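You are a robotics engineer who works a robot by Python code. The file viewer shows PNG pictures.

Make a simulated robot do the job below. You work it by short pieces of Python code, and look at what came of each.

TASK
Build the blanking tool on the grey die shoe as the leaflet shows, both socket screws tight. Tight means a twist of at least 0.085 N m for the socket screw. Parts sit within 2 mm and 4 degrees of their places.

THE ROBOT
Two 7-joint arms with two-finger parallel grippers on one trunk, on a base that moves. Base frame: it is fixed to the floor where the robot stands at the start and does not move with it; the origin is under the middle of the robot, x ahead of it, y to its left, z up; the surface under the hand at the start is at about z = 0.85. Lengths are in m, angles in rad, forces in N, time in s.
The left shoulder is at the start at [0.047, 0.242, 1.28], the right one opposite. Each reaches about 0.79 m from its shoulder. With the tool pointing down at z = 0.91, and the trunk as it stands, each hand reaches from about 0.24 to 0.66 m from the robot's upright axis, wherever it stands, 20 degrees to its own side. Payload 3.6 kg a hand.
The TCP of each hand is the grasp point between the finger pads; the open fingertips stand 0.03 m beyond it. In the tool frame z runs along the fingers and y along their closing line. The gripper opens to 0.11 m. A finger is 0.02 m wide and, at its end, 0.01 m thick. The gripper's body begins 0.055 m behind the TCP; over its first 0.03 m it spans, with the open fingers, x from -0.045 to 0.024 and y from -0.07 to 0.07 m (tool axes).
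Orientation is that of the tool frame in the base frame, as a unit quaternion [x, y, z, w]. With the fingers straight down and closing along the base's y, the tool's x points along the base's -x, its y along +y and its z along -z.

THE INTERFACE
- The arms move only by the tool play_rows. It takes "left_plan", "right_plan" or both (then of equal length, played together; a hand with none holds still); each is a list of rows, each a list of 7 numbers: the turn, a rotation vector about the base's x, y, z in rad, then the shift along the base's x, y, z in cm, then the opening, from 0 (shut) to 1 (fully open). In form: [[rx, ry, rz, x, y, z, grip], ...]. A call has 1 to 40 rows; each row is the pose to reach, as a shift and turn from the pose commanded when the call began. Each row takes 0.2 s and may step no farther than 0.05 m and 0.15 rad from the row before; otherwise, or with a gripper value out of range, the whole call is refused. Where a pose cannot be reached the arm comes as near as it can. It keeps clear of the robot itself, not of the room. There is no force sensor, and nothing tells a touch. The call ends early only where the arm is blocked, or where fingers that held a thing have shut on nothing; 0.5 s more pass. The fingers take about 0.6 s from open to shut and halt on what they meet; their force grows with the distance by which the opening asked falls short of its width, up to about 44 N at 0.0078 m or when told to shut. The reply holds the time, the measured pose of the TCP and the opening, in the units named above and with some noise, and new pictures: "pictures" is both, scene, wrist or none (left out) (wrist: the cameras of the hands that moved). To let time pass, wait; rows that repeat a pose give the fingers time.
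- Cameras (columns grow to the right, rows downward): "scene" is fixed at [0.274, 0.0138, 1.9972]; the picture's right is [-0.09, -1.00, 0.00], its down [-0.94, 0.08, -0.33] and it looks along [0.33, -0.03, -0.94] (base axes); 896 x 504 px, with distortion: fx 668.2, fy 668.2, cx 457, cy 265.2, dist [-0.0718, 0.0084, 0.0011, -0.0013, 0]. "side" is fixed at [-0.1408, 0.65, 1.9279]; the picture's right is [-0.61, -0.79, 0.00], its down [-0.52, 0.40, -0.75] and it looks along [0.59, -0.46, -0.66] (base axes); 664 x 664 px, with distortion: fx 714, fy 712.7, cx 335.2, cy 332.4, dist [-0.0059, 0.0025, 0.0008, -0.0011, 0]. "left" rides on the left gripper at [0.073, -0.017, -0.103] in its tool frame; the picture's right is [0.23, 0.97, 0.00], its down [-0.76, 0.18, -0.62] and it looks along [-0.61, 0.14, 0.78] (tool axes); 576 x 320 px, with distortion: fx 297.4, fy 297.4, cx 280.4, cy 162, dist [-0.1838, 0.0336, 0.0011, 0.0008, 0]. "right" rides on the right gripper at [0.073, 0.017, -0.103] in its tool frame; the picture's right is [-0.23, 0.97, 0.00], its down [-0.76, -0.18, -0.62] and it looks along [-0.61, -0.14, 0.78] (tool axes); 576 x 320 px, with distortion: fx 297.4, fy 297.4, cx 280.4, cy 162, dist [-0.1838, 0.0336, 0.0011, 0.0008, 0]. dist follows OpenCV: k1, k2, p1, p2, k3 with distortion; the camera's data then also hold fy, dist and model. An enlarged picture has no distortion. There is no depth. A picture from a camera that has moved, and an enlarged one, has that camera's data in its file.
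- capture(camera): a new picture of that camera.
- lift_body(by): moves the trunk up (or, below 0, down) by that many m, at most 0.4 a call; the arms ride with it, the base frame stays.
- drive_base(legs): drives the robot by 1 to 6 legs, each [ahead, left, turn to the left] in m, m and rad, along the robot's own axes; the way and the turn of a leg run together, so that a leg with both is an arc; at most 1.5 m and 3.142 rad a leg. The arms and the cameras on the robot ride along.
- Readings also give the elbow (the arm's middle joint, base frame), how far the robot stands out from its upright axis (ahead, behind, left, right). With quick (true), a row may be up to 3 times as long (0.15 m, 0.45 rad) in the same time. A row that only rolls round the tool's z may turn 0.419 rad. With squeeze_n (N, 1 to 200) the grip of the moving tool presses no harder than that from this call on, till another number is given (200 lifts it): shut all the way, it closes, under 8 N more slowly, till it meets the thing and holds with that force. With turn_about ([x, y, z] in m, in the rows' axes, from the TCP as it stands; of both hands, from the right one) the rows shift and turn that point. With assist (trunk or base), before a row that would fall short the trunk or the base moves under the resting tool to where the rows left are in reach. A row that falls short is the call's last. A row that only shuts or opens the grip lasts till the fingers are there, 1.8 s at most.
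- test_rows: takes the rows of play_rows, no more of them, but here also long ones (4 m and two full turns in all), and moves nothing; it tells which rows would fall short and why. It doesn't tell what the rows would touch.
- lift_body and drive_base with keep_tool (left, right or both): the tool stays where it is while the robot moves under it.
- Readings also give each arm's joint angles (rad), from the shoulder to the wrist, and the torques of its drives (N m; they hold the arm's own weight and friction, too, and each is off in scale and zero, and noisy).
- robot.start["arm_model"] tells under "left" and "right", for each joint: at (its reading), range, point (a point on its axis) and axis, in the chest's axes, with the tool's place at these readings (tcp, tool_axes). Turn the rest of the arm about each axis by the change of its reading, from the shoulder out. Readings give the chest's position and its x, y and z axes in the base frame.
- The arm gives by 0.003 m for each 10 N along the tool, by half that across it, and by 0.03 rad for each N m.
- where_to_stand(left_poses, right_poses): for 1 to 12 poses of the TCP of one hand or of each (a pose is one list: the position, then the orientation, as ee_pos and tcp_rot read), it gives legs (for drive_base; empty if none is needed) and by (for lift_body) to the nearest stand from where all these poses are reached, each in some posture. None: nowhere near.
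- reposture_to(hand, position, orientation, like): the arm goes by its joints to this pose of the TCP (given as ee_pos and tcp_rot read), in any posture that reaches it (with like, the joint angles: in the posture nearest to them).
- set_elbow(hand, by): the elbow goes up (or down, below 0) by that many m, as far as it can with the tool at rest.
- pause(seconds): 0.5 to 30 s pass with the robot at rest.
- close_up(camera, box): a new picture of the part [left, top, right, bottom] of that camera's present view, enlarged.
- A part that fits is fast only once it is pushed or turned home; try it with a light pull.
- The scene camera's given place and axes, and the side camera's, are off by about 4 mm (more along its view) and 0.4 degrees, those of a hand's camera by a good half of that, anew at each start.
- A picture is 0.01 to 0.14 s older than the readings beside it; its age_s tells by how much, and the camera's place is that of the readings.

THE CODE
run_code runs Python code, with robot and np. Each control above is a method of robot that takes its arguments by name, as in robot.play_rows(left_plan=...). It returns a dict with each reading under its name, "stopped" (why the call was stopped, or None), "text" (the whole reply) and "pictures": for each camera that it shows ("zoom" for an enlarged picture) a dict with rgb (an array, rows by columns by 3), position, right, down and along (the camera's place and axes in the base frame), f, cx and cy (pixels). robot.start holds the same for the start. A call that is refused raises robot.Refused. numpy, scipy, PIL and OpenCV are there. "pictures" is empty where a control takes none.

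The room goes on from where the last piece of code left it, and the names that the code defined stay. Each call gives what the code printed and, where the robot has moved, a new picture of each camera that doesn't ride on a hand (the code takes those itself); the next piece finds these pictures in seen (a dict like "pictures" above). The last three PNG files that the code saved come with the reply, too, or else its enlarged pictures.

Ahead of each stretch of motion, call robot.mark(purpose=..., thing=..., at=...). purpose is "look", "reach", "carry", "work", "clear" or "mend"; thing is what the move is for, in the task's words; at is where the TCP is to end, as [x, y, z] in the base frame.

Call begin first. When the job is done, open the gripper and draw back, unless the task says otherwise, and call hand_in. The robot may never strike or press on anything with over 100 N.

Request:
begin()

```text
The code runs in /workdir/runs/start0.
time: 0.0
left_ee_pos: [0.5002, 0.2042, 1.1886]
left_tcp_rot: [0.0, 1.0, 0.0, 0.0]
left_opening: 0.1099
left_joint angles: [1.81, 0.672, -1.494, 1.583, 2.463, -2.173, 1.688]
left_joint torques: [13.86, -0.48, 6.87, -0.65, 0.16, 0.0, -0.03]
left_elbow: [0.3052, 0.4126, 1.3251]
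right_ee_pos: [0.4891, -0.306, 1.1722]
right_tcp_rot: [0.001, 1.0, 0.001, 0.0]
right_opening: 0.1101
right_joint angles: [2.267, 0.827, -2.21, 1.635, -1.681, 1.682, -3.011]
right_joint torques: [14.22, -2.65, 6.7, -2.77, -0.14, 0.12, 0.04]
right_elbow: [0.2399, -0.4541, 1.4008]
trunk travel left (down, up): [-0.395, 0.368]
robot x, y, heading: [0.0036, -0.0014, 0.004]
stands out: [0.554, 0.272, 0.481, 0.533]
chest position: [0.028, -0.0009, 1.2818]
chest axes: [[0.9971, 0.0, -0.0765], [0.0, 1.0, 0.0], [0.0765, 0.0, 0.9971]]
at 0 s; pictures: scene, side
```

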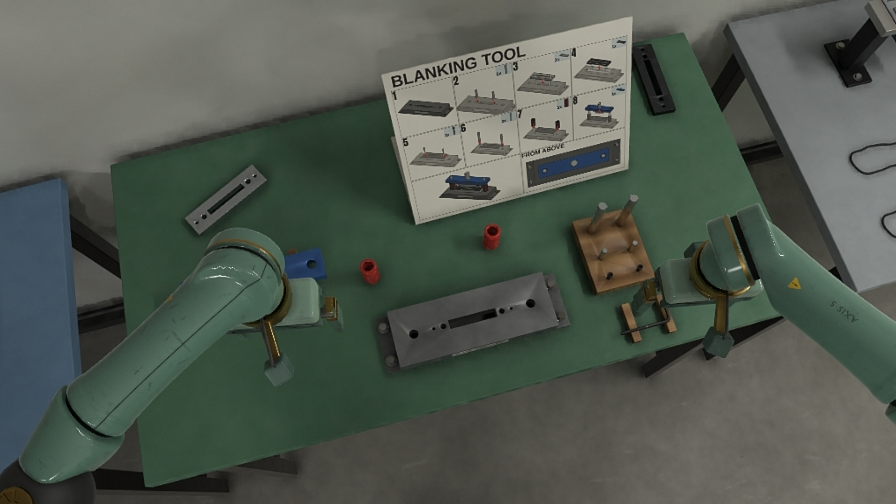

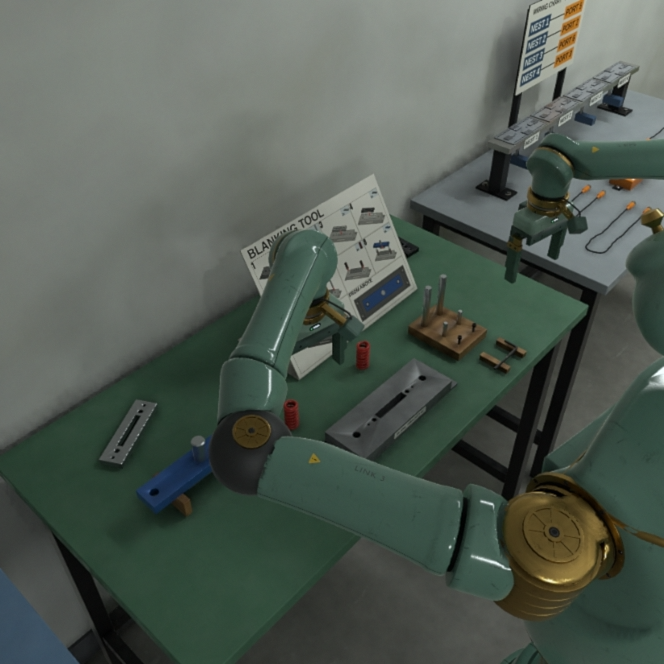

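```python
from PIL import Image
import cv2
def save(p,name):
    Image.fromarray(p['rgb'] if isinstance(p,dict) else p).save(name)
def zoom(cam,box,name=None):
    r=robot.close_up(camera=cam,box=box)
    p=r['pictures']['zoom']
    if name: save(p,name)
    return p
z=zoom('scene',[375,10,645,230],'a.png')
print(z['rgb'].shape,{k:v for k,v in z.items() if k!='rgb'})
z=zoom('scene',[385,50,525,140],'b.png')
z=zoom('scene',[505,25,645,115],'c.png')
print(robot.start.keys())
print(robot.start['arm_model'])
```

```text
(506, 896, 3) {'position': array([0.274 , 0.0138, 1.9972]), 'right': array([-0.0901, -0.9959,  0.    ]), 'down': array([-0.9389,  0.0849, -0.3335]), 'along': array([ 0.3321, -0.03  , -0.9428]), 'f': 1502.8, 'cx': 325.6, 'cy': 584.7, 'age_s': 0.103}
dict_keys(['stopped', 'text', 'time', 'left_ee_pos', 'left_tcp_rot', 'left_opening', 'left_joint angles', 'left_joint torques', 'left_elbow', 'right_ee_pos', 'right_tcp_rot', 'right_opening', 'right_joint angles', 'right_joint torques', 'right_elbow', 'trunk travel left (down, up)', 'robot x, y, heading', 'stands out', 'chest position', 'chest axes', 'pictures', 'arm_model'])
{'left': {'at': [1.80991, 0.6716, -1.49418, 1.58232, 2.46283, -2.17328, 1.68843], 'range': [[-1.15192, 2.96706], [-0.40143, 2.56563], [-2.56563, 2.56563], [0.03491, 2.51327], [-2.86234, 2.86234], [-2.86234, 2.86234], [-3.00197, 3.00197]], 'point': [[0.0193, 0.1737, 0.0002], [0.0193, 0.2418, 0.0002], [0.0905, 0.3, 0.0176], [0.2736, 0.4131, 0.0646], [0.3491, 0.3584, 0.0904], [0.4618, 0.2042, 0.1333], [0.466, 0.2042, 0.0785]], 'axis': [[0.0, -1.0, 0.0], [-0.2374, 0.0, 0.9714], [-0.7605, -0.6222, -0.1858], [0.2829, -0.0599, -0.9573], [-0.5757, 0.7876, -0.2195], [-0.8957, 0.101, 0.433], [-0.0764, 0.0001, 0.9971]], 'slides': [False, False, False, False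, False, False, False], 'tcp': [0.4763, 0.2042, -0.0561], 'tool_axes': [[-0.9971, -0.0008, -0.0764], [-0.0008, 1.0, -0.0001], [0.0764, -0.0001, -0.9971]]}, 'right': {'at': [2.26788, 0.82746, -2.21046, 1.63485, -1.6811, 1.68215, -3.00999], 'range': [[-1.15192, 2.96706], [-0.40143, 2.56563], [-2.56563, 2.56563], [0.03491, 2.51327], [-2.86234, 2.86234], [-2.86234, 2.86234], [-3.00197, 3.00197]], 'point': [[0.0193, -0.1736, 0.0002], [0.0193, -0.2417, 0.0002], [0.0679, -0.3106, 0.0409], [0.2055, -0.4555, 0.1336], [0.296, -0.4216, 0.1364], [0.4529, -0.3063, 0.1156], [0.4572, -0.3063, 0.0608]], 'axis': [[0.0, -1.0, 0.0], [0.6423, 0.0, -0.7664], [0.5187, -0.7362, 0.4347], [-0.1785, 0.404, 0.8972], [0.8012, 0.589, -0.1058], [-0.0738, 0.8585, -0.5075], [0.0768, -0.0002, -0.9971]], 'slides': [False, False, False, False, False, False, False], 'tcp': [0.4675, -0.3063, -0.0738], 'tool_axes': [[-0.9971, 0.0013, -0.0768], [0.0013, 1.0, -0.0001], [0.0768, -0.0002, -0.9971]]}}
at 0 s; pictures: a.png, b.png, c.png
```

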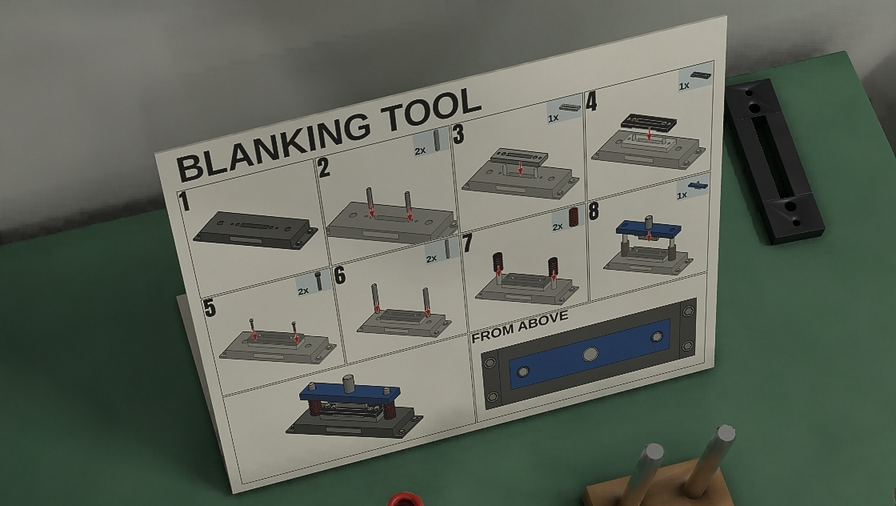

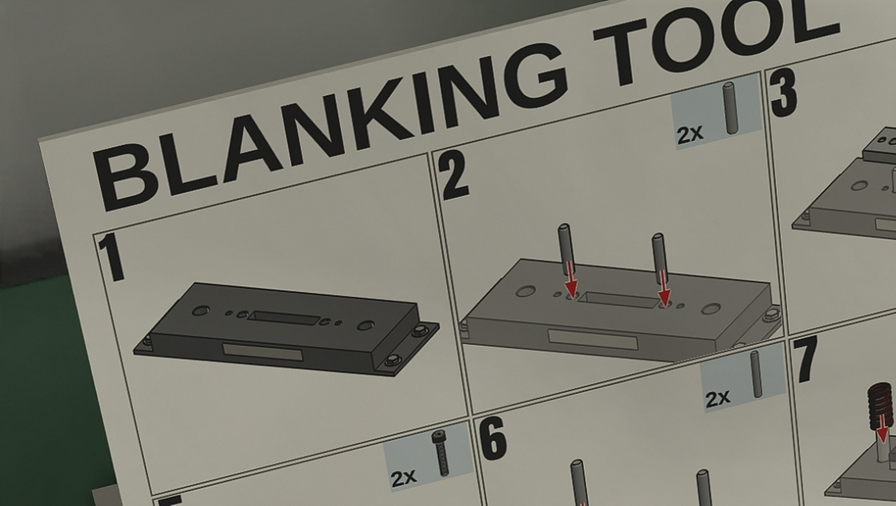

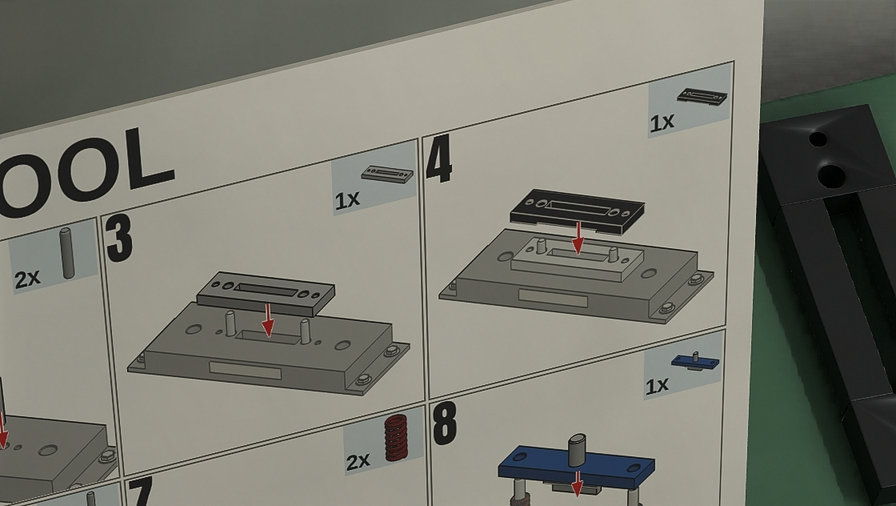

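```python
z=zoom('scene',[400,105,530,180],'a.png')
z=zoom('scene',[510,80,640,155],'b.png')
z=zoom('scene',[420,135,630,215],'c.png')
```

```text
at 0 s; pictures: a.png, b.png, c.png
```

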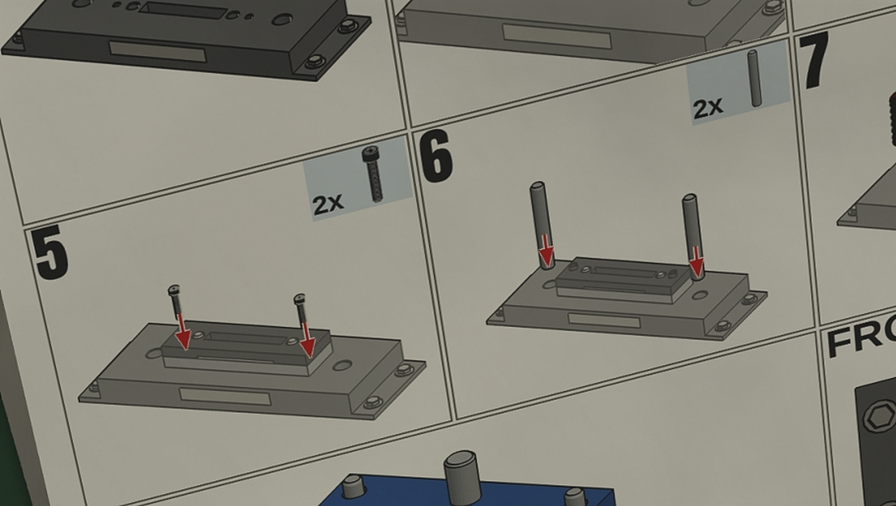

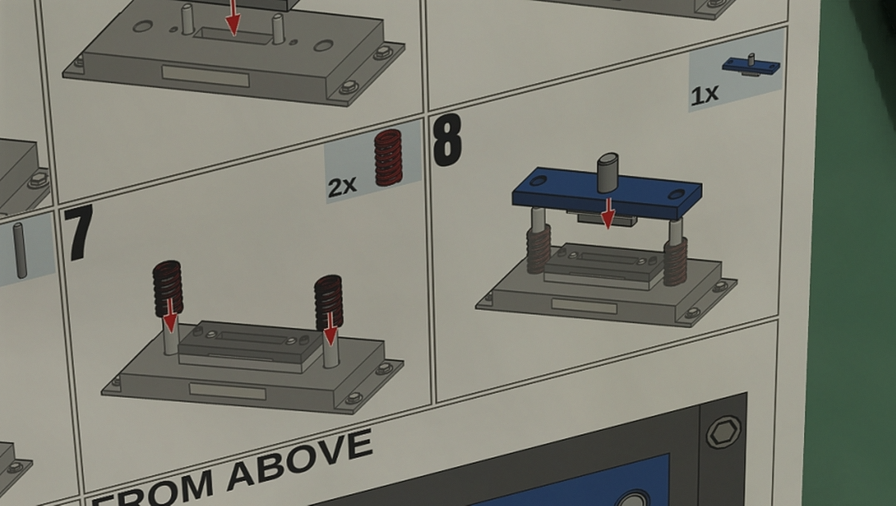

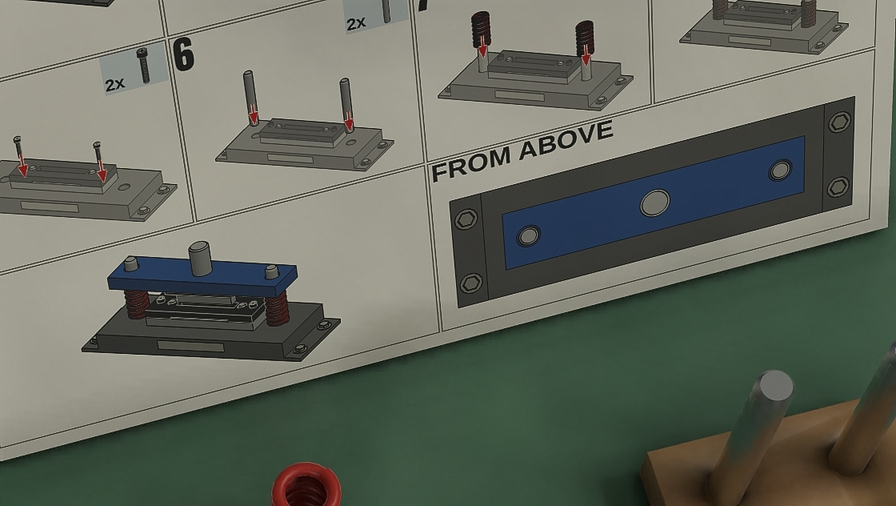

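```python
Z={}
Z['shoe']=zoom('scene',[370,260,580,380],'a.png')
Z['rack']=zoom('scene',[540,185,710,300],'b.png')
Z['key']=zoom('scene',[590,280,710,355],'c.png')
```

```text
at 0 s; pictures: a.png, b.png, c.png
```

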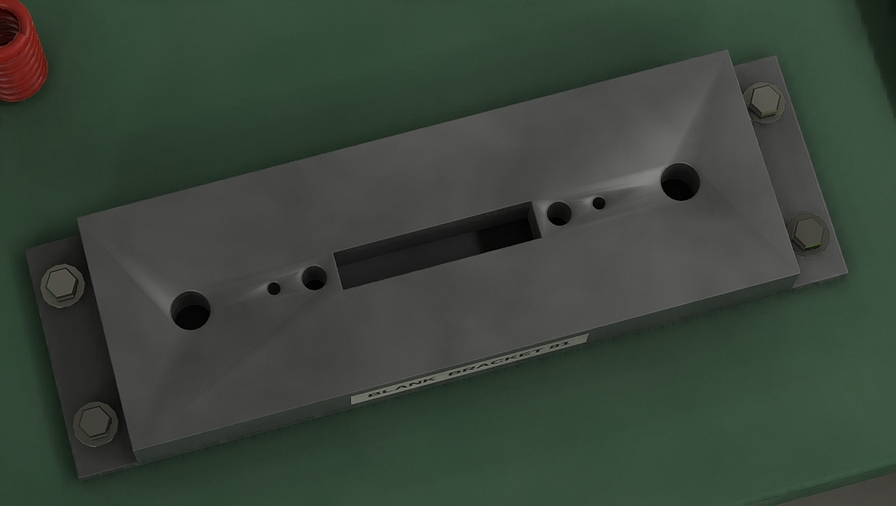

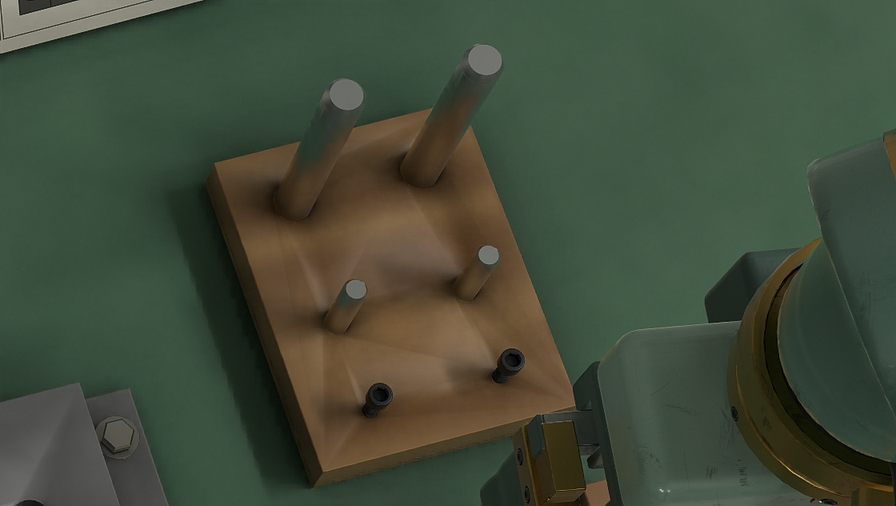

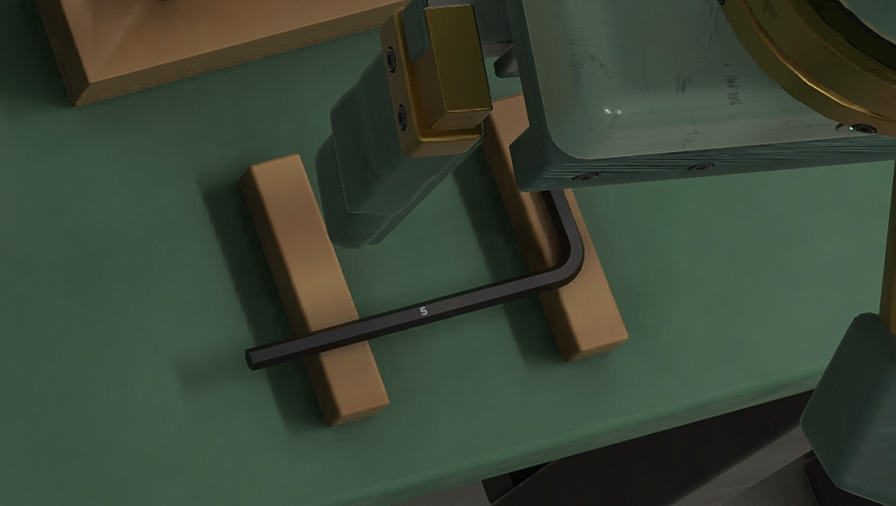

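```python
Z['black']=zoom('scene',[585,35,725,120],'a.png')
Z['die']=zoom('scene',[160,155,310,240],'b.png')
Z['spr']=zoom('scene',[270,200,520,300],'c.png')
```

```text
at 0 s; pictures: a.png, b.png, c.png
```

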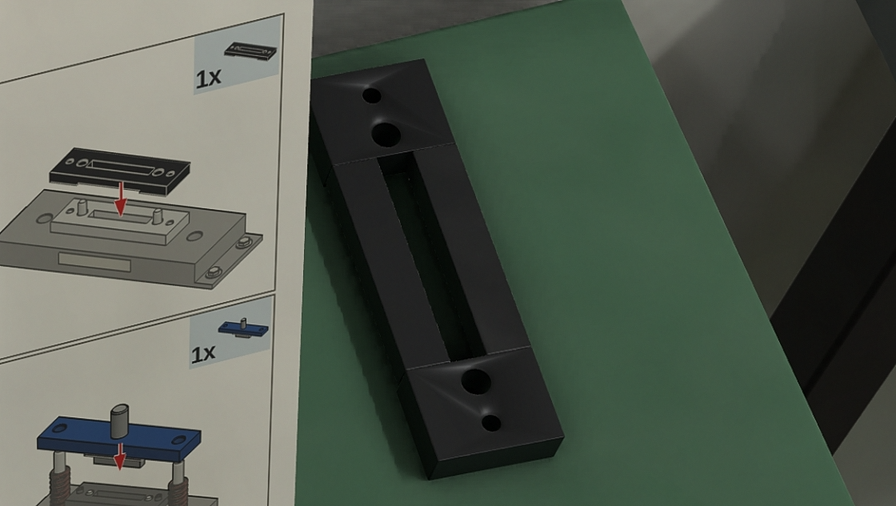

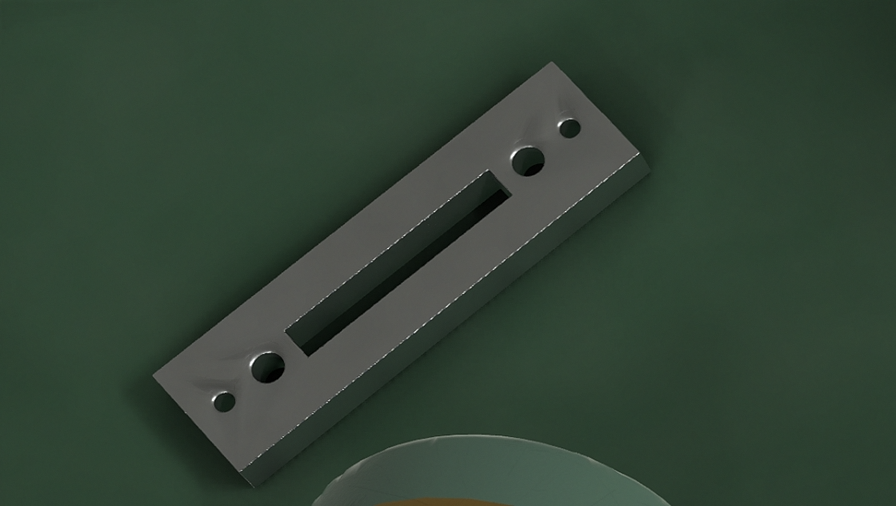

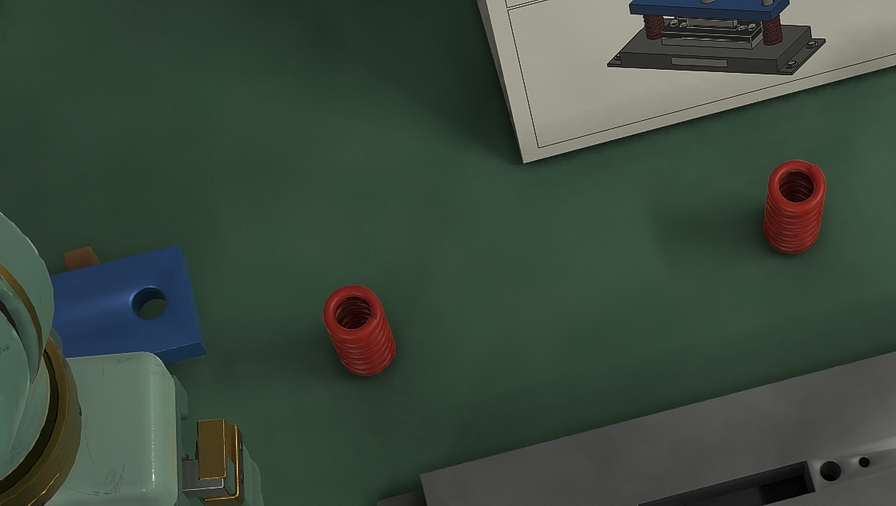

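```python
Z['s_rack']=zoom('side',[400,260,540,400],'a.png')
Z['s_shoe']=zoom('side',[315,335,465,485],'b.png')
Z['s_left']=zoom('side',[85,385,235,535],'c.png')
```

```text
at 0 s; pictures: a.png, b.png, c.png
```

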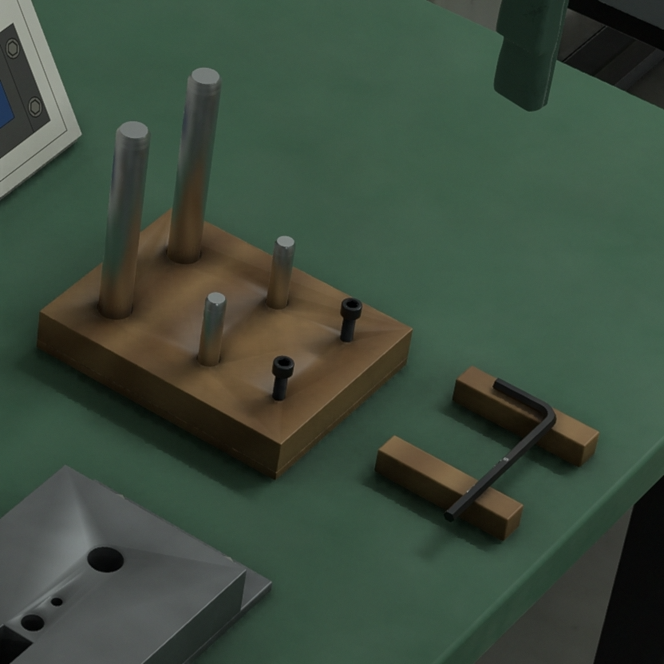

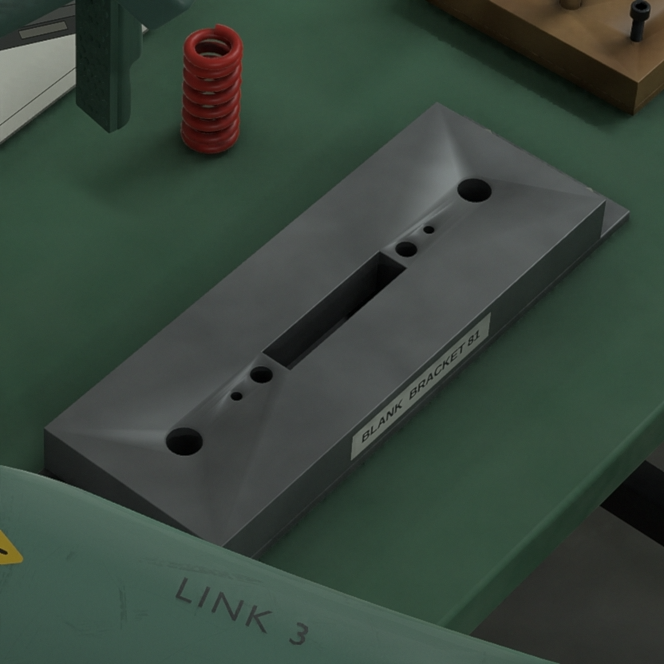

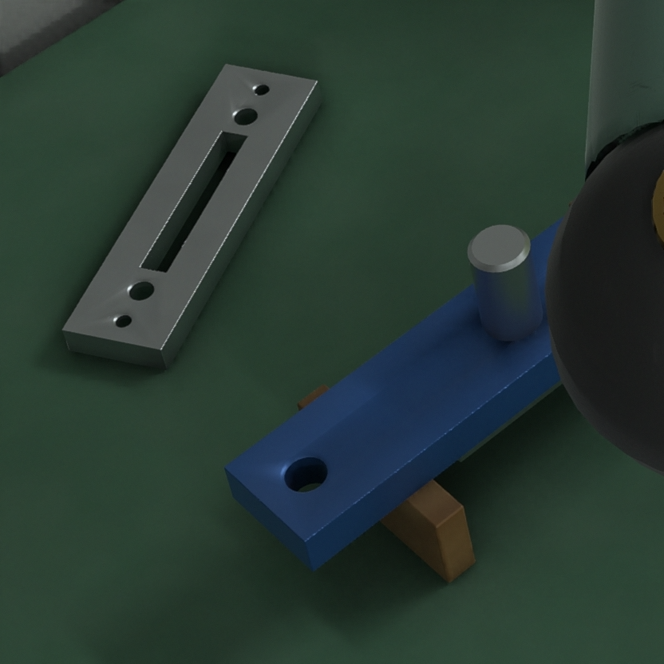

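```python
def gam(im,g=0.5):
    return (255*(im/255.)**g).astype(np.uint8)
p=zoom('scene',[620,60,700,120]); save(gam(p['rgb']),'a.png')
print(p['f'])
p=zoom('side',[385,225,435,275]); save(gam(p['rgb']),'b.png')
p=zoom('scene',[565,30,635,90]); save(gam(p['rgb'],0.7),'c.png')
```

```text
5399.0
at 0 s; pictures: a.png, b.png, c.png
```

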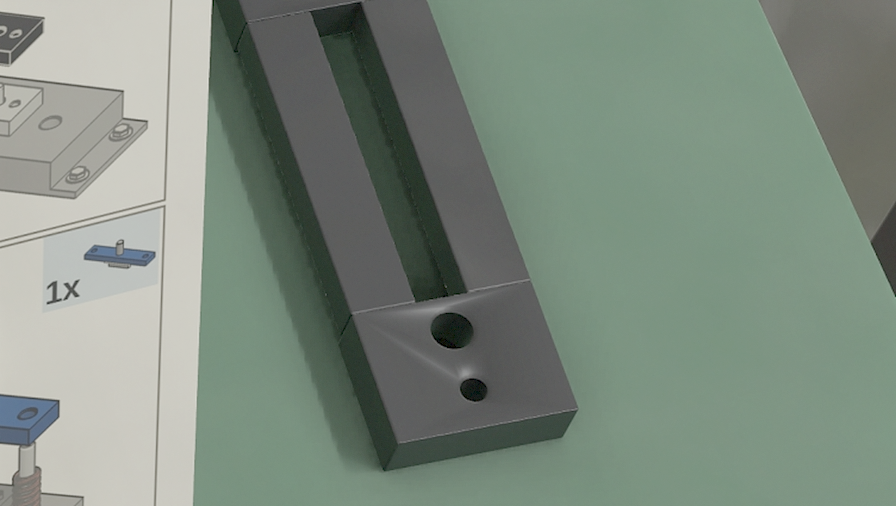

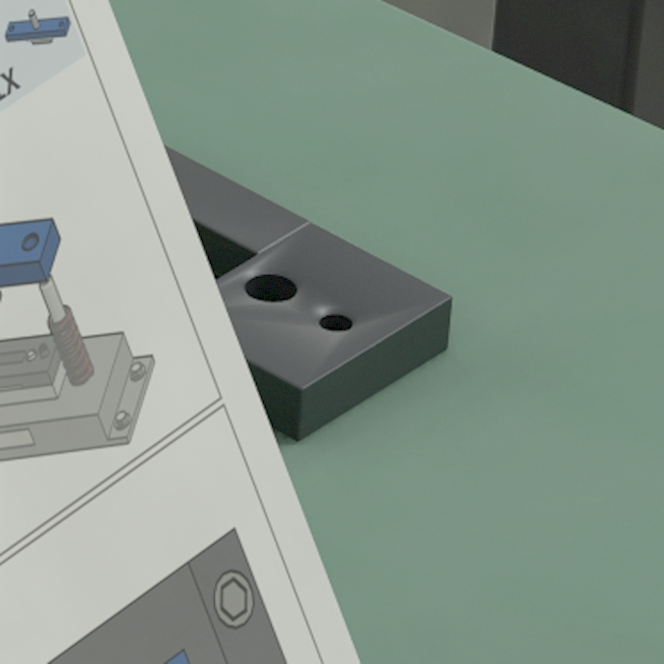

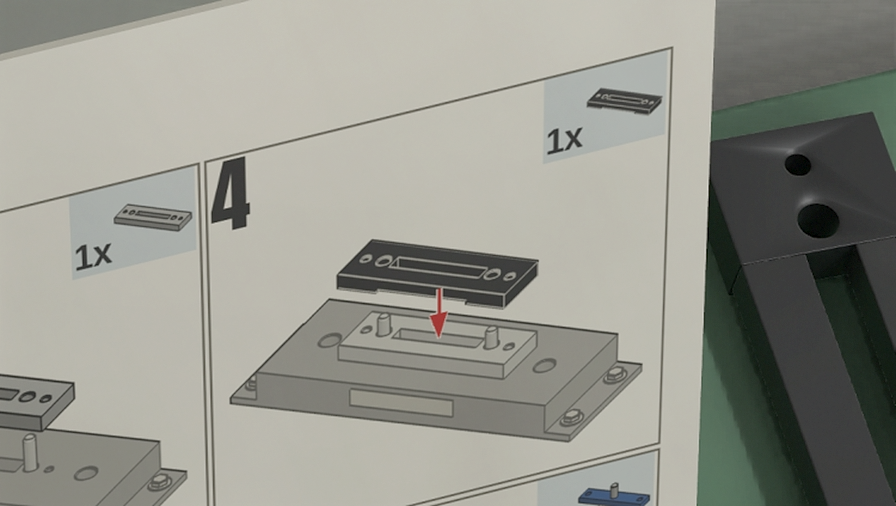

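```python
np.set_printoptions(precision=4,suppress=True,linewidth=160)
def ray(p,uv):
    u,v=uv
    if 'dist' in p and p['dist'] is not None:
        K=np.array([[p['f'],0,p['cx']],[0,p.get('fy',p['f']),p['cy']],[0,0,1.]])
        x,y=cv2.undistortPoints(np.array([[[u,v]]],float),K,np.array(p['dist'],float))[0,0]
    else:
        x=(u-p['cx'])/p['f']; y=(v-p['cy'])/p['f']
    d=x*np.array(p['right'])+y*np.array(p['down'])+np.array(p['along'])
    return np.array(p['position'],float),d/np.linalg.norm(d)
def onz(p,uv,z):
    o,d=ray(p,uv); return o+d*(z-o[2])/d[2]
def tri(*obs):
    A=np.zeros((3,3));b=np.zeros(3);R=[]
    for p,uv in obs:
        o,d=ray(p,uv);M=np.eye(3)-np.outer(d,d);A+=M;b+=M@o;R.append((o,M))
    X=np.linalg.solve(A,b)
    return X,[round(1000*np.linalg.norm(M@(X-o)),2) for o,M in R]
def proj(p,X):
    X=np.atleast_2d(X)-np.array(p['position'])
    x=X@np.array(p['right']);y=X@np.array(p['down']);z=X@np.array(p['along'])
    if 'dist' in p and p['dist'] is not None:
        K=np.array([[p['f'],0,p['cx']],[0,p.get('fy',p['f']),p['cy']],[0,0,1.]])
        return cv2.projectPoints(np.c_[x,y,z],np.zeros(3),np.zeros(3),K,np.array(p['dist'],float))[0][:,0].squeeze()
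    return np.c_[p['cx']+p['f']*x/z,p['cy']+p['f']*y/z].squeeze()
pts={'pilL':((190.5,310),(184,441)),'pilR':((680.5,181.5),(474.5,190)),'dowL':((314,277.5),(261,374)),'dowR':((559,213.5),(406,249)),'scrL':((273.7,288.6),(236.5,396)),'scrR':((599,203),(428.7,229.7)),'cFL':((78,218),(45,428)),'cFR':((728,50),(437,102)),'cNR':((800,273),(605,202))}
P={}
for k,(a,b) in pts.items():
    P[k],e=tri((Z['shoe'],a),(Z['s_shoe'],b));print(k,P[k],e)
pts2={'p1':((346,95),(132,130)),'p2':((484,60),(204,76)),'d1':((356,289),(216,298)),'d2':((488,255),(285,241)),'s1':((380,394),(283,362)),'s2':((512,360),(351,304)),'rFL':((215,163),(40,313)),'rNL':((321,473),(281,445)),'rNLb':((311,488),(276,478))}
for k,(a,b) in pts2.items():
    P[k],e=tri((Z['rack'],a),(Z['s_rack'],b));print(k,P[k],e)
pts3={'keytip':((250,359),(450,517)),'barNL':((339,420),(507,517)),'barNR':((388,403),(523,503)),'barFL':((251,165),(377,452)),'barFR':((299,155),(394,436))}
for k,(a,b) in pts3.items():
    P[k],e=tri((Z['key'],a),(Z['s_rack'],b));print(k,P[k],e)
pts4={'dieD1':((268,367),(141,290.5)),'dieD2':((527.5,161),(245,116)),'dieS1':((224,401),(123,321)),'dieS2':((569.5,128),(261,89.5)),'dc1':((153,376),(63,330)),'dc2':((552,61),(226,65)),'dc3':((640,153),(318,81)),'dc4':((240,472),(161,349)),'dc4b':((254,487),(165,367))}
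for k,(a,b) in pts4.items():
    P[k],e=tri((Z['die'],a),(Z['s_left'],b));print(k,P[k],e)
for a,b in [('pilL','pilR'),('dowL','dowR'),('scrL','scrR'),('dieD1','dieD2'),('dieS1','dieS2'),('dc1','dc2'),('dc2','dc3'),('cFL','cFR'),('cFR','cNR'),('p1','p2'),('d1','d2')]:
    d=P[b]-P[a];print(a,b,np.linalg.norm(d),np.degrees(np.arctan2(d[1],d[0])))
print(tri((Z['spr'],(797,183)),(Z['s_shoe'],(213,45))))
print({k:v for k,v in robot.start['pictures']['scene'].items() if k!='rgb'})
L0=robot.capture(camera='left');R0=robot.capture(camera='right')
print(L0['text'])
print({k:v for k,v in L0['pictures']['left'].items() if k!='rgb'})
save(L0['pictures']['left'],'a.png');save(R0['pictures']['right'],'b.png')
```

```text
pilL [0.5515 0.0629 0.8706] [np.float64(0.9), np.float64(0.9)]
pilR [ 0.5885 -0.1449  0.8692] [np.float64(0.68), np.float64(0.68)]
dowL [0.5607 0.0112 0.8707] [np.float64(0.84), np.float64(0.84)]
dowR [ 0.5791 -0.0927  0.8698] [np.float64(0.71), np.float64(0.71)]
scrL [0.5575 0.0281 0.8706] [np.float64(0.88), np.float64(0.88)]
scrR [ 0.5823 -0.1098  0.8693] [np.float64(0.7), np.float64(0.7)]
cFL [0.5946 0.1067 0.871 ] [np.float64(1.06), np.float64(1.06)]
cFR [ 0.6446 -0.1724  0.8688] [np.float64(0.58), np.float64(0.58)]
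cNR [ 0.5455 -0.1893  0.8679] [np.float64(0.48), np.float64(0.48)]
p1 [ 0.7204 -0.2746  0.9673] [np.float64(0.14), np.float64(0.14)]
p2 [ 0.7305 -0.3308  0.9669] [np.float64(0.19), np.float64(0.19)]
d1 [ 0.6652 -0.2845  0.8967] [np.float64(0.41), np.float64(0.41)]
d2 [ 0.6751 -0.3403  0.8968] [np.float64(0.29), np.float64(0.29)]
s1 [ 0.6249 -0.2908  0.8812] [np.float64(0.31), np.float64(0.31)]
s2 [ 0.6349 -0.3469  0.8807] [np.float64(0.1), np.float64(0.1)]
rFL [ 0.7414 -0.2451  0.8566] [np.float64(0.88), np.float64(0.88)]
rNL [ 0.5995 -0.2669  0.8607] [np.float64(0.61), np.float64(0.61)]
rNLb [ 0.5995 -0.2669  0.8397] [np.float64(0.63), np.float64(0.63)]
keytip [ 0.523  -0.2995  0.8536] [np.float64(0.57), np.float64(0.57)]
barNL [ 0.5052 -0.3188  0.8554] [np.float64(0.38), np.float64(0.38)]
barNR [ 0.5086 -0.3333  0.8533] [np.float64(0.03), np.float64(0.03)]
barFL [ 0.5773 -0.3104  0.8476] [np.float64(0.24), np.float64(0.24)]
barFR [ 0.5785 -0.323   0.8497] [np.float64(0.04), np.float64(0.04)]
dieD1 [0.8157 0.4422 0.8519] [np.float64(1.55), np.float64(1.55)]
dieD2 [0.8818 0.3604 0.8519] [np.float64(1.63), np.float64(1.63)]
dieS1 [0.8049 0.4557 0.852 ] [np.float64(1.68), np.float64(1.68)]
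dieS2 [0.8929 0.347  0.8515] [np.float64(1.64), np.float64(1.64)]
dc1 [0.8152 0.4783 0.8529] [np.float64(1.66), np.float64(1.66)]
dc2 [0.918  0.3529 0.8511] [np.float64(2.03), np.float64(2.03)]
dc3 [0.8813 0.3237 0.8519] [np.float64(1.75), np.float64(1.75)]
dc4 [0.7795 0.4494 0.8531] [np.float64(1.41), np.float64(1.41)]
dc4b [0.7798 0.4498 0.8406] [np.float64(1.05), np.float64(1.05)]
pilL pilR 0.2110603042986627 -79.9082022331548
dowL dowR 0.1054798117245998 -79.92061965320913
scrL scrR 0.1401651127412157 -79.80480497750985
dieD1 dieD2 0.10521754874393995 -51.053752964565476
dieS1 dieS2 0.1398583517902124 -51.004089461004426
dc1 dc2 0.16215536354815216 -50.67567522710652
dc2 dc3 0.0468394314215731 -141.5243292771739
cFL cFR 0.283525747798762 -79.83572783121771
cFR cNR 0.1005730906997405 -170.32602951304048
p1 p2 0.05709652056345812 -79.86689414973172
d1 d2 0.05670447154666307 -79.97387845677704
(array([ 0.7197, -0.0904,  0.8986]), [np.float64(1.32), np.float64(1.32)])
{'position': array([0.274 , 0.0138, 1.9972]), 'right': array([-0.0901, -0.9959,  0.    ]), 'down': array([-0.9389,  0.0849, -0.3335]), 'along': array([ 0.3321, -0.03  , -0.9428]), 'f': 668.2, 'cx': 457.0, 'cy': 265.2, 'fy': 668.2, 'dist': array([-0.0718,  0.0084,  0.0011, -0.0013,  0.    ]), 'model': 'radial', 'age_s': 0.103}
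taken
{'position': array([0.4267, 0.1868, 1.2917]), 'right': array([-0.2279,  0.9737,  0.0002]), 'down': array([0.7616, 0.1781, 0.6231]), 'along': array([ 0.6067,  0.1421, -0.7822]), 'f': 297.4, 'cx': 280.4, 'cy': 162.0, 'fy': 297.4, 'dist': array([-0.1838,  0.0336,  0.0011,  0.0008,  0.    ]), 'model': 'radial', 'age_s': 0.102}
at 0 s; pictures: a.png, b.png
```

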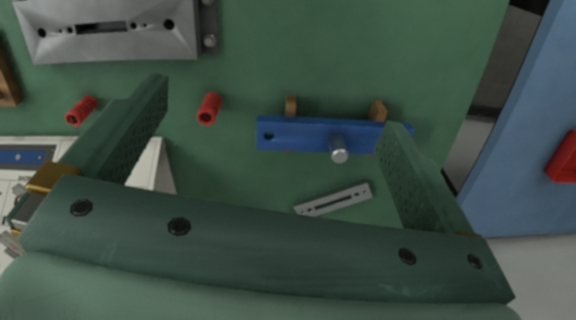

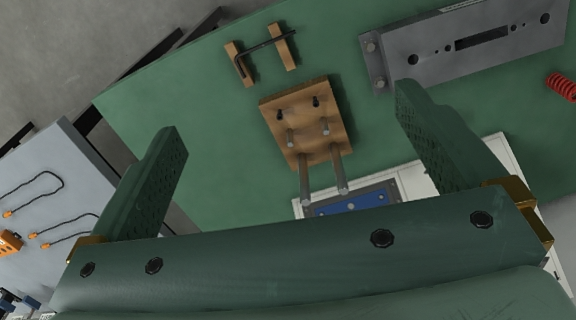

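```python
Z['r0_shoe']=zoom('right',[350,0,576,100],'a.png')
Z['r0_rack']=zoom('right',[215,15,375,215],'b.png')
Z['l0_shoe']=zoom('left',[10,0,230,75],'c.png')
for k in ['r0_shoe','r0_rack','l0_shoe']:
    print(Z[k]['rgb'].shape,{a:v for a,v in Z[k].items() if a!='rgb'})
for k,v in robot.start.items():
    if k not in('pictures','arm_model','text'): print(k,repr(v))
print(L0.keys())
print(onz(Z['black'],(386,133),0.852),onz(Z['black'],(476,381),0.852))
S0=robot.start['pictures']['scene'];D0=robot.start['pictures']['side']
for uv in [(146,486),(111,165),(683,33),(780,316)]: print('table',onz(S0,uv,0.84))
print('leaflet',tri((S0,(632,17)),(D0,(374,174))),tri((S0,(382,74)),(D0,(239,250))),tri((S0,(629,169)),(D0,(418,288))),onz(S0,(416,224),0.84))
```

```text
(320, 576, 3) {'position': array([ 0.4159, -0.2897,  1.2745]), 'right': array([ 0.2285,  0.9736, -0.0012]), 'down': array([ 0.7614, -0.178 ,  0.6233]), 'along': array([ 0.6066, -0.1433, -0.782 ]), 'f': 537.6, 'cx': -128.3, 'cy': 394.1, 'age_s': 0.087}
(320, 576, 3) {'position': array([ 0.4159, -0.2897,  1.2745]), 'right': array([ 0.2285,  0.9736, -0.0012]), 'down': array([ 0.7614, -0.178 ,  0.6233]), 'along': array([ 0.6066, -0.1433, -0.782 ]), 'f': 448.4, 'cx': 263.9, 'cy': 238.0, 'age_s': 0.087}
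(320, 576, 3) {'position': array([0.4267, 0.1868, 1.2917]), 'right': array([-0.2279,  0.9737,  0.0002]), 'down': array([0.7616, 0.1781, 0.6231]), 'along': array([ 0.6067,  0.1421, -0.7822]), 'f': 568.7, 'cx': 674.5, 'cy': 417.0, 'age_s': 0.102}
stopped None
time 0.0
left_ee_pos [0.5002, 0.2042, 1.1886]
left_tcp_rot [0.0, 1.0, 0.0, 0.0]
left_opening 0.1099
left_joint angles [1.81, 0.672, -1.494, 1.583, 2.463, -2.173, 1.688]
left_joint torques [13.86, -0.48, 6.87, -0.65, 0.16, 0.0, -0.03]
left_elbow [0.3052, 0.4126, 1.3251]
right_ee_pos [0.4891, -0.306, 1.1722]
right_tcp_rot [0.001, 1.0, 0.001, 0.0]
right_opening 0.1101
right_joint angles [2.267, 0.827, -2.21, 1.635, -1.681, 1.682, -3.011]
right_joint torques [14.22, -2.65, 6.7, -2.77, -0.14, 0.12, 0.04]
right_elbow [0.2399, -0.4541, 1.4008]
trunk travel left (down, up) [-0.395, 0.368]
robot x, y, heading [0.0036, -0.0014, 0.004]
stands out [0.554, 0.272, 0.481, 0.533]
chest position [0.028, -0.0009, 1.2818]
chest axes [[0.9971, 0.0, -0.0765], [0.0, 1.0, 0.0], [0.0765, 0.0, 0.9971]]
dict_keys(['stopped', 'text', 'taken', 'pictures'])
[ 1.101  -0.4531  0.852 ] [ 0.995  -0.4654  0.852 ]
table [0.3378 0.5312 0.84  ]
table [0.9536 0.6403 0.84  ]
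table [ 1.1634 -0.5527  0.84  ]
table [ 0.5312 -0.6006  0.84  ]
leaflet (array([ 0.9984, -0.3457,  1.1024]), [np.float64(1.74), np.float64(1.74)]) (array([0.9189, 0.0747, 1.1061]), [np.float64(0.28), np.float64(0.28)]) (array([ 0.8489, -0.3759,  0.8396]), [np.float64(1.09), np.float64(1.09)]) [0.7703 0.0463 0.84  ]
at 0 s; pictures: a.png, b.png, c.png
```

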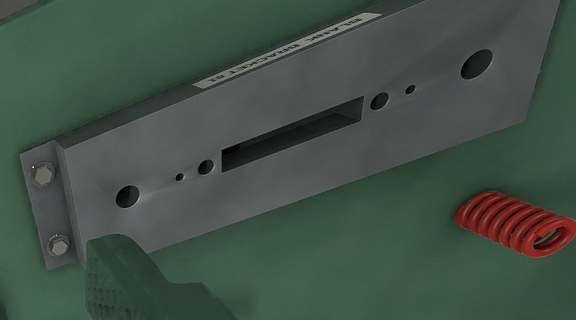

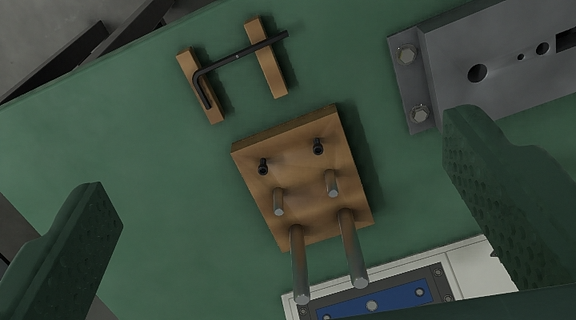

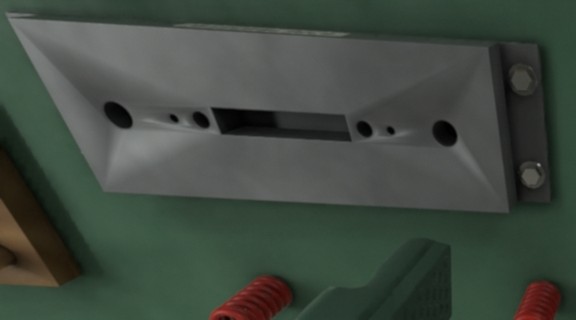

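```python
from scipy.ndimage import map_coordinates, gaussian_filter
from scipy.optimize import least_squares
from scipy.spatial.transform import Rotation as Rot, Slerp
SZ={'scene':(896,504),'side':(664,664),'left':(576,320),'right':(576,320)}
def cap(cam): return robot.capture(camera=cam)['pictures'][cam]
def look(cam,X,zf=6,base=None):
    b=base if base is not None else cap(cam)
    u,v=proj(b,np.array(X,float));W,H=SZ[cam];w=W/zf/2;h=H/zf/2
    u=np.clip(u,w,W-w);v=np.clip(v,h,H-h)
    p=zoom(cam,[float(u-w),float(v-h),float(u+w),float(v+h)]);p['cam']=cam
    return p
def samp(p,X,sig=0.8):
    key='_g%s'%sig
    if key not in p: p[key]=np.stack([gaussian_filter((p['rgb'][...,c]/255.)**0.7*255,sig) for c in range(3)],-1)
    uv=proj(p,X.reshape(-1,3)).reshape(-1,2)
    return np.stack([map_coordinates(p[key][...,c],[uv[:,1],uv[:,0]],order=1,mode='nearest') for c in range(3)],-1).reshape(X.shape[:-1]+(3,))
def fitcirc(p,X,r,search=0.006,sign=0,rtol=0.18,arc=None):
    X=np.array(X,float);th=np.linspace(0,2*np.pi,72,endpoint=False)
    if arc is not None: th=np.linspace(np.radians(arc[0]),np.radians(arc[1]),60)
    D=np.c_[np.cos(th),np.sin(th),0*th]
    def sc(a,b):
        d=b-a
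        return np.linalg.norm(d,axis=-1) if sign==0 else np.maximum(sign*d.sum(-1),0)/1.7
    if search>0:
        st=max(r/14,search/30);g=np.arange(-search,search+1e-9,st);G=np.stack(np.meshgrid(g,g,[0]),-1).reshape(-1,1,3)+X
        e=max(0.13*r,st)
        s=np.sqrt(sc(samp(p,G+(r-e)*D),samp(p,G+(r+e)*D))).mean(1)
        X=G[np.argmax(s),0]
    for it in range(3):
        rr=np.linspace(r*(1-rtol),r*(1+rtol),61)
        I=samp(p,X+rr[None,:,None]*D[:,None,:]);s=sc(I[:,:-2],I[:,2:]);k=s.argmax(1);w=s.max(1);w=np.sqrt(np.minimum(w/np.median(w+1e-9),1))
        E=X+rr[1:-1][k][:,None]*D
        f=lambda q:w*(np.linalg.norm(E[:,:2]-q[:2],axis=1)-q[2])*1000
        o=least_squares(f,[X[0],X[1],r],loss='cauchy',f_scale=0.06,x_scale=1e-3);X=np.array([o.x[0],o.x[1],X[2]]);r=o.x[2];rtol=min(rtol,0.12)
    return dict(X=X,r=r,uv=proj(p,X),res=np.median(abs(o.fun)),p=p)
def tile(c,S=150):
    p=c['p'];th=np.linspace(0,2*np.pi,24,endpoint=False);uv=proj(p,c['X']+c['r']*np.c_[np.cos(th),np.sin(th),0*th])
    R=np.abs(uv-c['uv']).max()*1.7;s=S/2/R
    M=np.array([[s,0,S/2-s*c['uv'][0]],[0,s,S/2-s*c['uv'][1]]]);im=cv2.warpAffine(gam(p['rgb'],0.6),M,(S,S),flags=cv2.INTER_CUBIC)
    for q in uv: cv2.circle(im,tuple(np.round(M@np.r_[q,1]).astype(int)),0,(255,255,0),-1)
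    return im
def montage(T,n=6):
    T=list(T)
    while len(T)%n: T.append(np.zeros_like(T[0]))
    return np.vstack([np.hstack(T[i:i+n]) for i in range(0,len(T),n)])
OBS=[] # name, cam, view id, picture, uv
RAD={'pilL':.0083,'pilR':.0083,'dowL':.0052,'dowR':.0052,'scrL':.0027,'scrR':.0027,'p1':.0066,'p2':.0066,'d1':.004,'d2':.004}
T=[]
for cam in ['scene','side','left','right']:
    b=cap(cam)
    for k in ['pilL','scrL','dowL','dowR','scrR','pilR']+([] if cam=='left' else ['p1','p2','d1','d2']):
        p=look(cam,P[k],7,b);c=fitcirc(p,P[k],RAD[k],sign=1 if len(k)==4 else 0,search=0.006)
        print(cam,k,c['X'],round(c['r']*2000,2),round(c['res'],3),p['f']);T.append(tile(c));OBS.append((k,cam,0,p,c['uv']))
save(montage(T),'a.png')
```

```text
scene pilL [0.5523 0.0635 0.8706] 16.34 0.031 4665.1
scene scrL [0.5585 0.0285 0.8706] 5.33 0.043 4668.3
scene dowL [0.5614 0.0115 0.8707] 10.29 0.04 4668.3
scene dowR [ 0.5798 -0.0923  0.8698] 10.28 0.039 4661.9
scene scrR [ 0.5829 -0.1093  0.8693] 5.33 0.036 4661.9
scene pilR [ 0.5892 -0.1444  0.8692] 16.39 0.03 4655.5
scene p1 [ 0.7209 -0.2748  0.9673] 13.08 0.049 4604.8
scene p2 [ 0.7309 -0.3311  0.9669] 13.09 0.029 4573.7
scene d1 [ 0.6657 -0.2842  0.8967] 8.15 0.044 4614.2
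scene d2 [ 0.6755 -0.3404  0.8968] 8.24 0.031 4586.1
side pilL [0.5507 0.0625 0.8706] 16.13 0.033 4993.7
side scrL [0.5568 0.0278 0.8706] 5.12 0.066 4985.3
side dowL [0.5596 0.0109 0.8707] 10.11 0.057 4989.5
side dowR [ 0.5786 -0.0931  0.8698] 10.06 0.061 4985.3
side scrR [ 0.5818 -0.1103  0.8693] 5.1 0.074 4993.7
side pilR [ 0.588  -0.1452  0.8692] 16.09 0.058 4985.3
side p1 [ 0.7201 -0.2757  0.9673] 12.96 0.083 4981.0
side p2 [ 0.7302 -0.3317  0.9669] 12.95 0.072 4981.0
side d1 [ 0.6648 -0.285   0.8967] 8.15 0.092 4981.0
side d2 [ 0.6747 -0.3406  0.8968] 8.19 0.09 4981.0
left pilL [0.5497 0.0557 0.8706] 16.42 0.034 1558.3
left scrL [0.5559 0.0212 0.8706] 4.74 0.078 1486.6
left dowL [0.5591 0.003  0.8707] 10.22 0.043 1454.4
left dowR [ 0.5795 -0.0887  0.8698] 9.87 0.199 1272.1
left scrR [ 0.5766 -0.1053  0.8693] 5.26 0.089 1252.0
left pilR [ 0.5878 -0.151   0.8692] 15.96 0.436 1218.8
right pilL [0.5563 0.0669 0.8706] 16.26 0.433 1193.8
right scrL [0.5604 0.0228 0.8706] 5.95 0.119 1203.7
right dowL [0.5619 0.0088 0.8707] 10.66 0.206 1227.4
right dowR [ 0.5801 -0.0875  0.8698] 10.59 0.255 1502.0
right scrR [ 0.5847 -0.1038  0.8693] 5.87 0.176 1552.8
right pilR [ 0.5904 -0.1356  0.8692] 16.62 0.059 1659.0
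right p1 [ 0.7222 -0.2796  0.9673] 13.06 0.213 2019.0
right p2 [ 0.7366 -0.3282  0.9669] 14.55 0.297 2043.7
right d1 [ 0.6695 -0.2786  0.8967] 8.46 0.038 2029.4
right d2 [ 0.6792 -0.3364  0.8968] 8.41 0.045 2063.0
at 0 s; pictures: a.png
```

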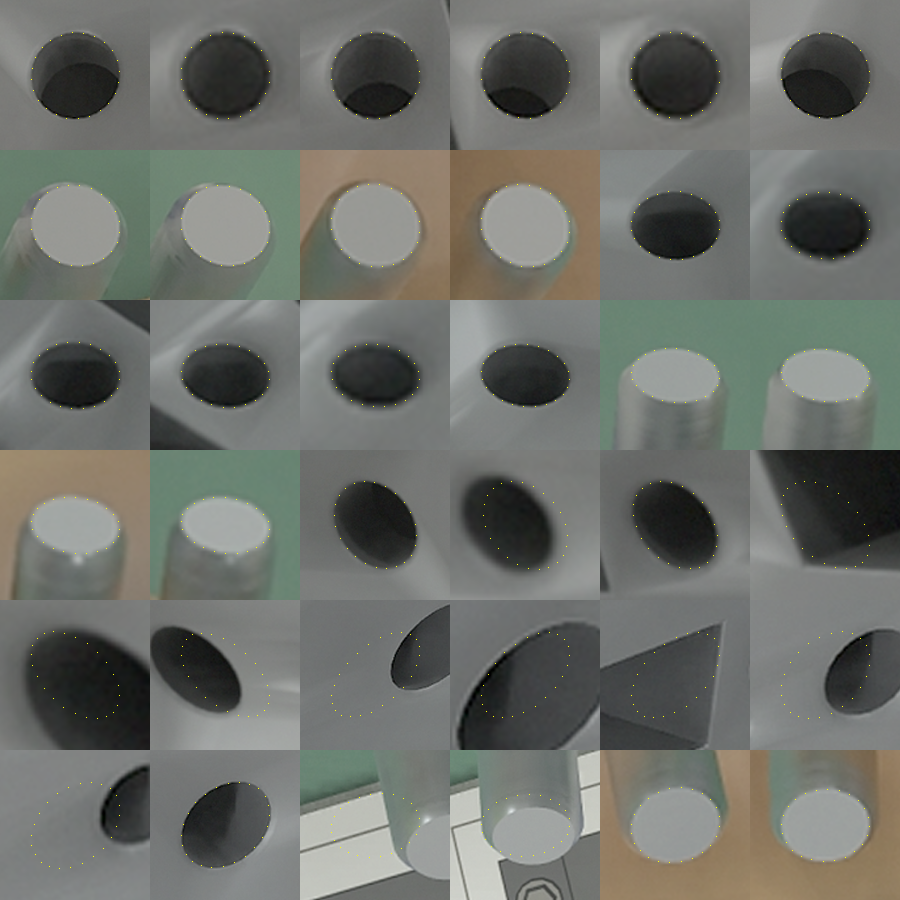

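```python
old=OBS;OBS=[];T=[]
G={k:onz(p,uv,P[k][2]+0.010) for k,cam,v,p,uv in old if cam=='scene'}
for k,cam,v,p,uv in old:
    if cam in('left','right'):
        c=fitcirc(p,G[k]+[0,0.001,0],RAD[k],sign=1 if len(k)==4 else 0,search=0.007 if k[:3]!='scr' else 0.005)
        print(cam,k,c['X'],round(c['r']*2000,2),round(c['res'],3));T.append(tile(c));uv=c['uv']
    OBS.append((k,cam,v,p,uv))
save(montage(T),'a.png')
for k in RAD:
    o={cam:(p,uv) for kk,cam,v,p,uv in OBS if kk==k}
    if 'left' in o: print(k,tri(o['left'],o['right']))
    else: print(k,tri(o['scene'],o['right']))
```

```text
left pilL [0.5467 0.0588 0.8806] 16.04 0.033
left scrL [0.553  0.0242 0.8806] 4.98 0.072
left dowL [0.5559 0.0073 0.8807] 9.99 0.055
left dowR [ 0.5748 -0.0964  0.8798] 10.0 0.053
left scrR [ 0.5782 -0.1132  0.8793] 4.88 0.066
left pilR [ 0.5843 -0.1487  0.8792] 15.96 0.061
right pilL [0.5498 0.0686 0.8806] 16.37 0.062
right scrL [0.5558 0.0334 0.8806] 5.33 0.066
right dowL [0.5587 0.0163 0.8807] 10.23 0.071
right dowR [ 0.5769 -0.0873  0.8798] 10.27 0.046
right scrR [ 0.5801 -0.1042  0.8793] 5.33 0.05
right pilR [ 0.5861 -0.1393  0.8792] 16.39 0.048
right p1 [ 0.7191 -0.2696  0.9773] 13.14 0.047
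right p2 [ 0.7289 -0.3261  0.9769] 13.17 0.044
right d1 [ 0.6628 -0.2789  0.9067] 8.24 0.041
right d2 [ 0.6722 -0.3352  0.9068] 8.18 0.045
pilL (array([0.5457, 0.0611, 0.8886]), [np.float64(1.26), np.float64(1.26)])
pilR (array([ 0.5819, -0.1423,  0.8872]), [np.float64(0.61), np.float64(0.61)])
dowL (array([0.5548, 0.0104, 0.8881]), [np.float64(1.12), np.float64(1.12)])
dowR (array([ 0.5729, -0.0913,  0.8875]), [np.float64(0.79), np.float64(0.79)])
scrL (array([0.5519, 0.027 , 0.8882]), [np.float64(1.17), np.float64(1.17)])
scrR (array([ 0.5762, -0.1079,  0.8869]), [np.float64(0.7), np.float64(0.7)])
p1 (array([ 0.714 , -0.2702,  0.9824]), [np.float64(0.29), np.float64(0.29)])
p2 (array([ 0.7241, -0.3258,  0.9817]), [np.float64(0.31), np.float64(0.31)])
d1 (array([ 0.6596, -0.2794,  0.9123]), [np.float64(0.61), np.float64(0.61)])
d2 (array([ 0.6699, -0.3352,  0.9108]), [np.float64(0.68), np.float64(0.68)])
at 0 s; pictures: a.png
```

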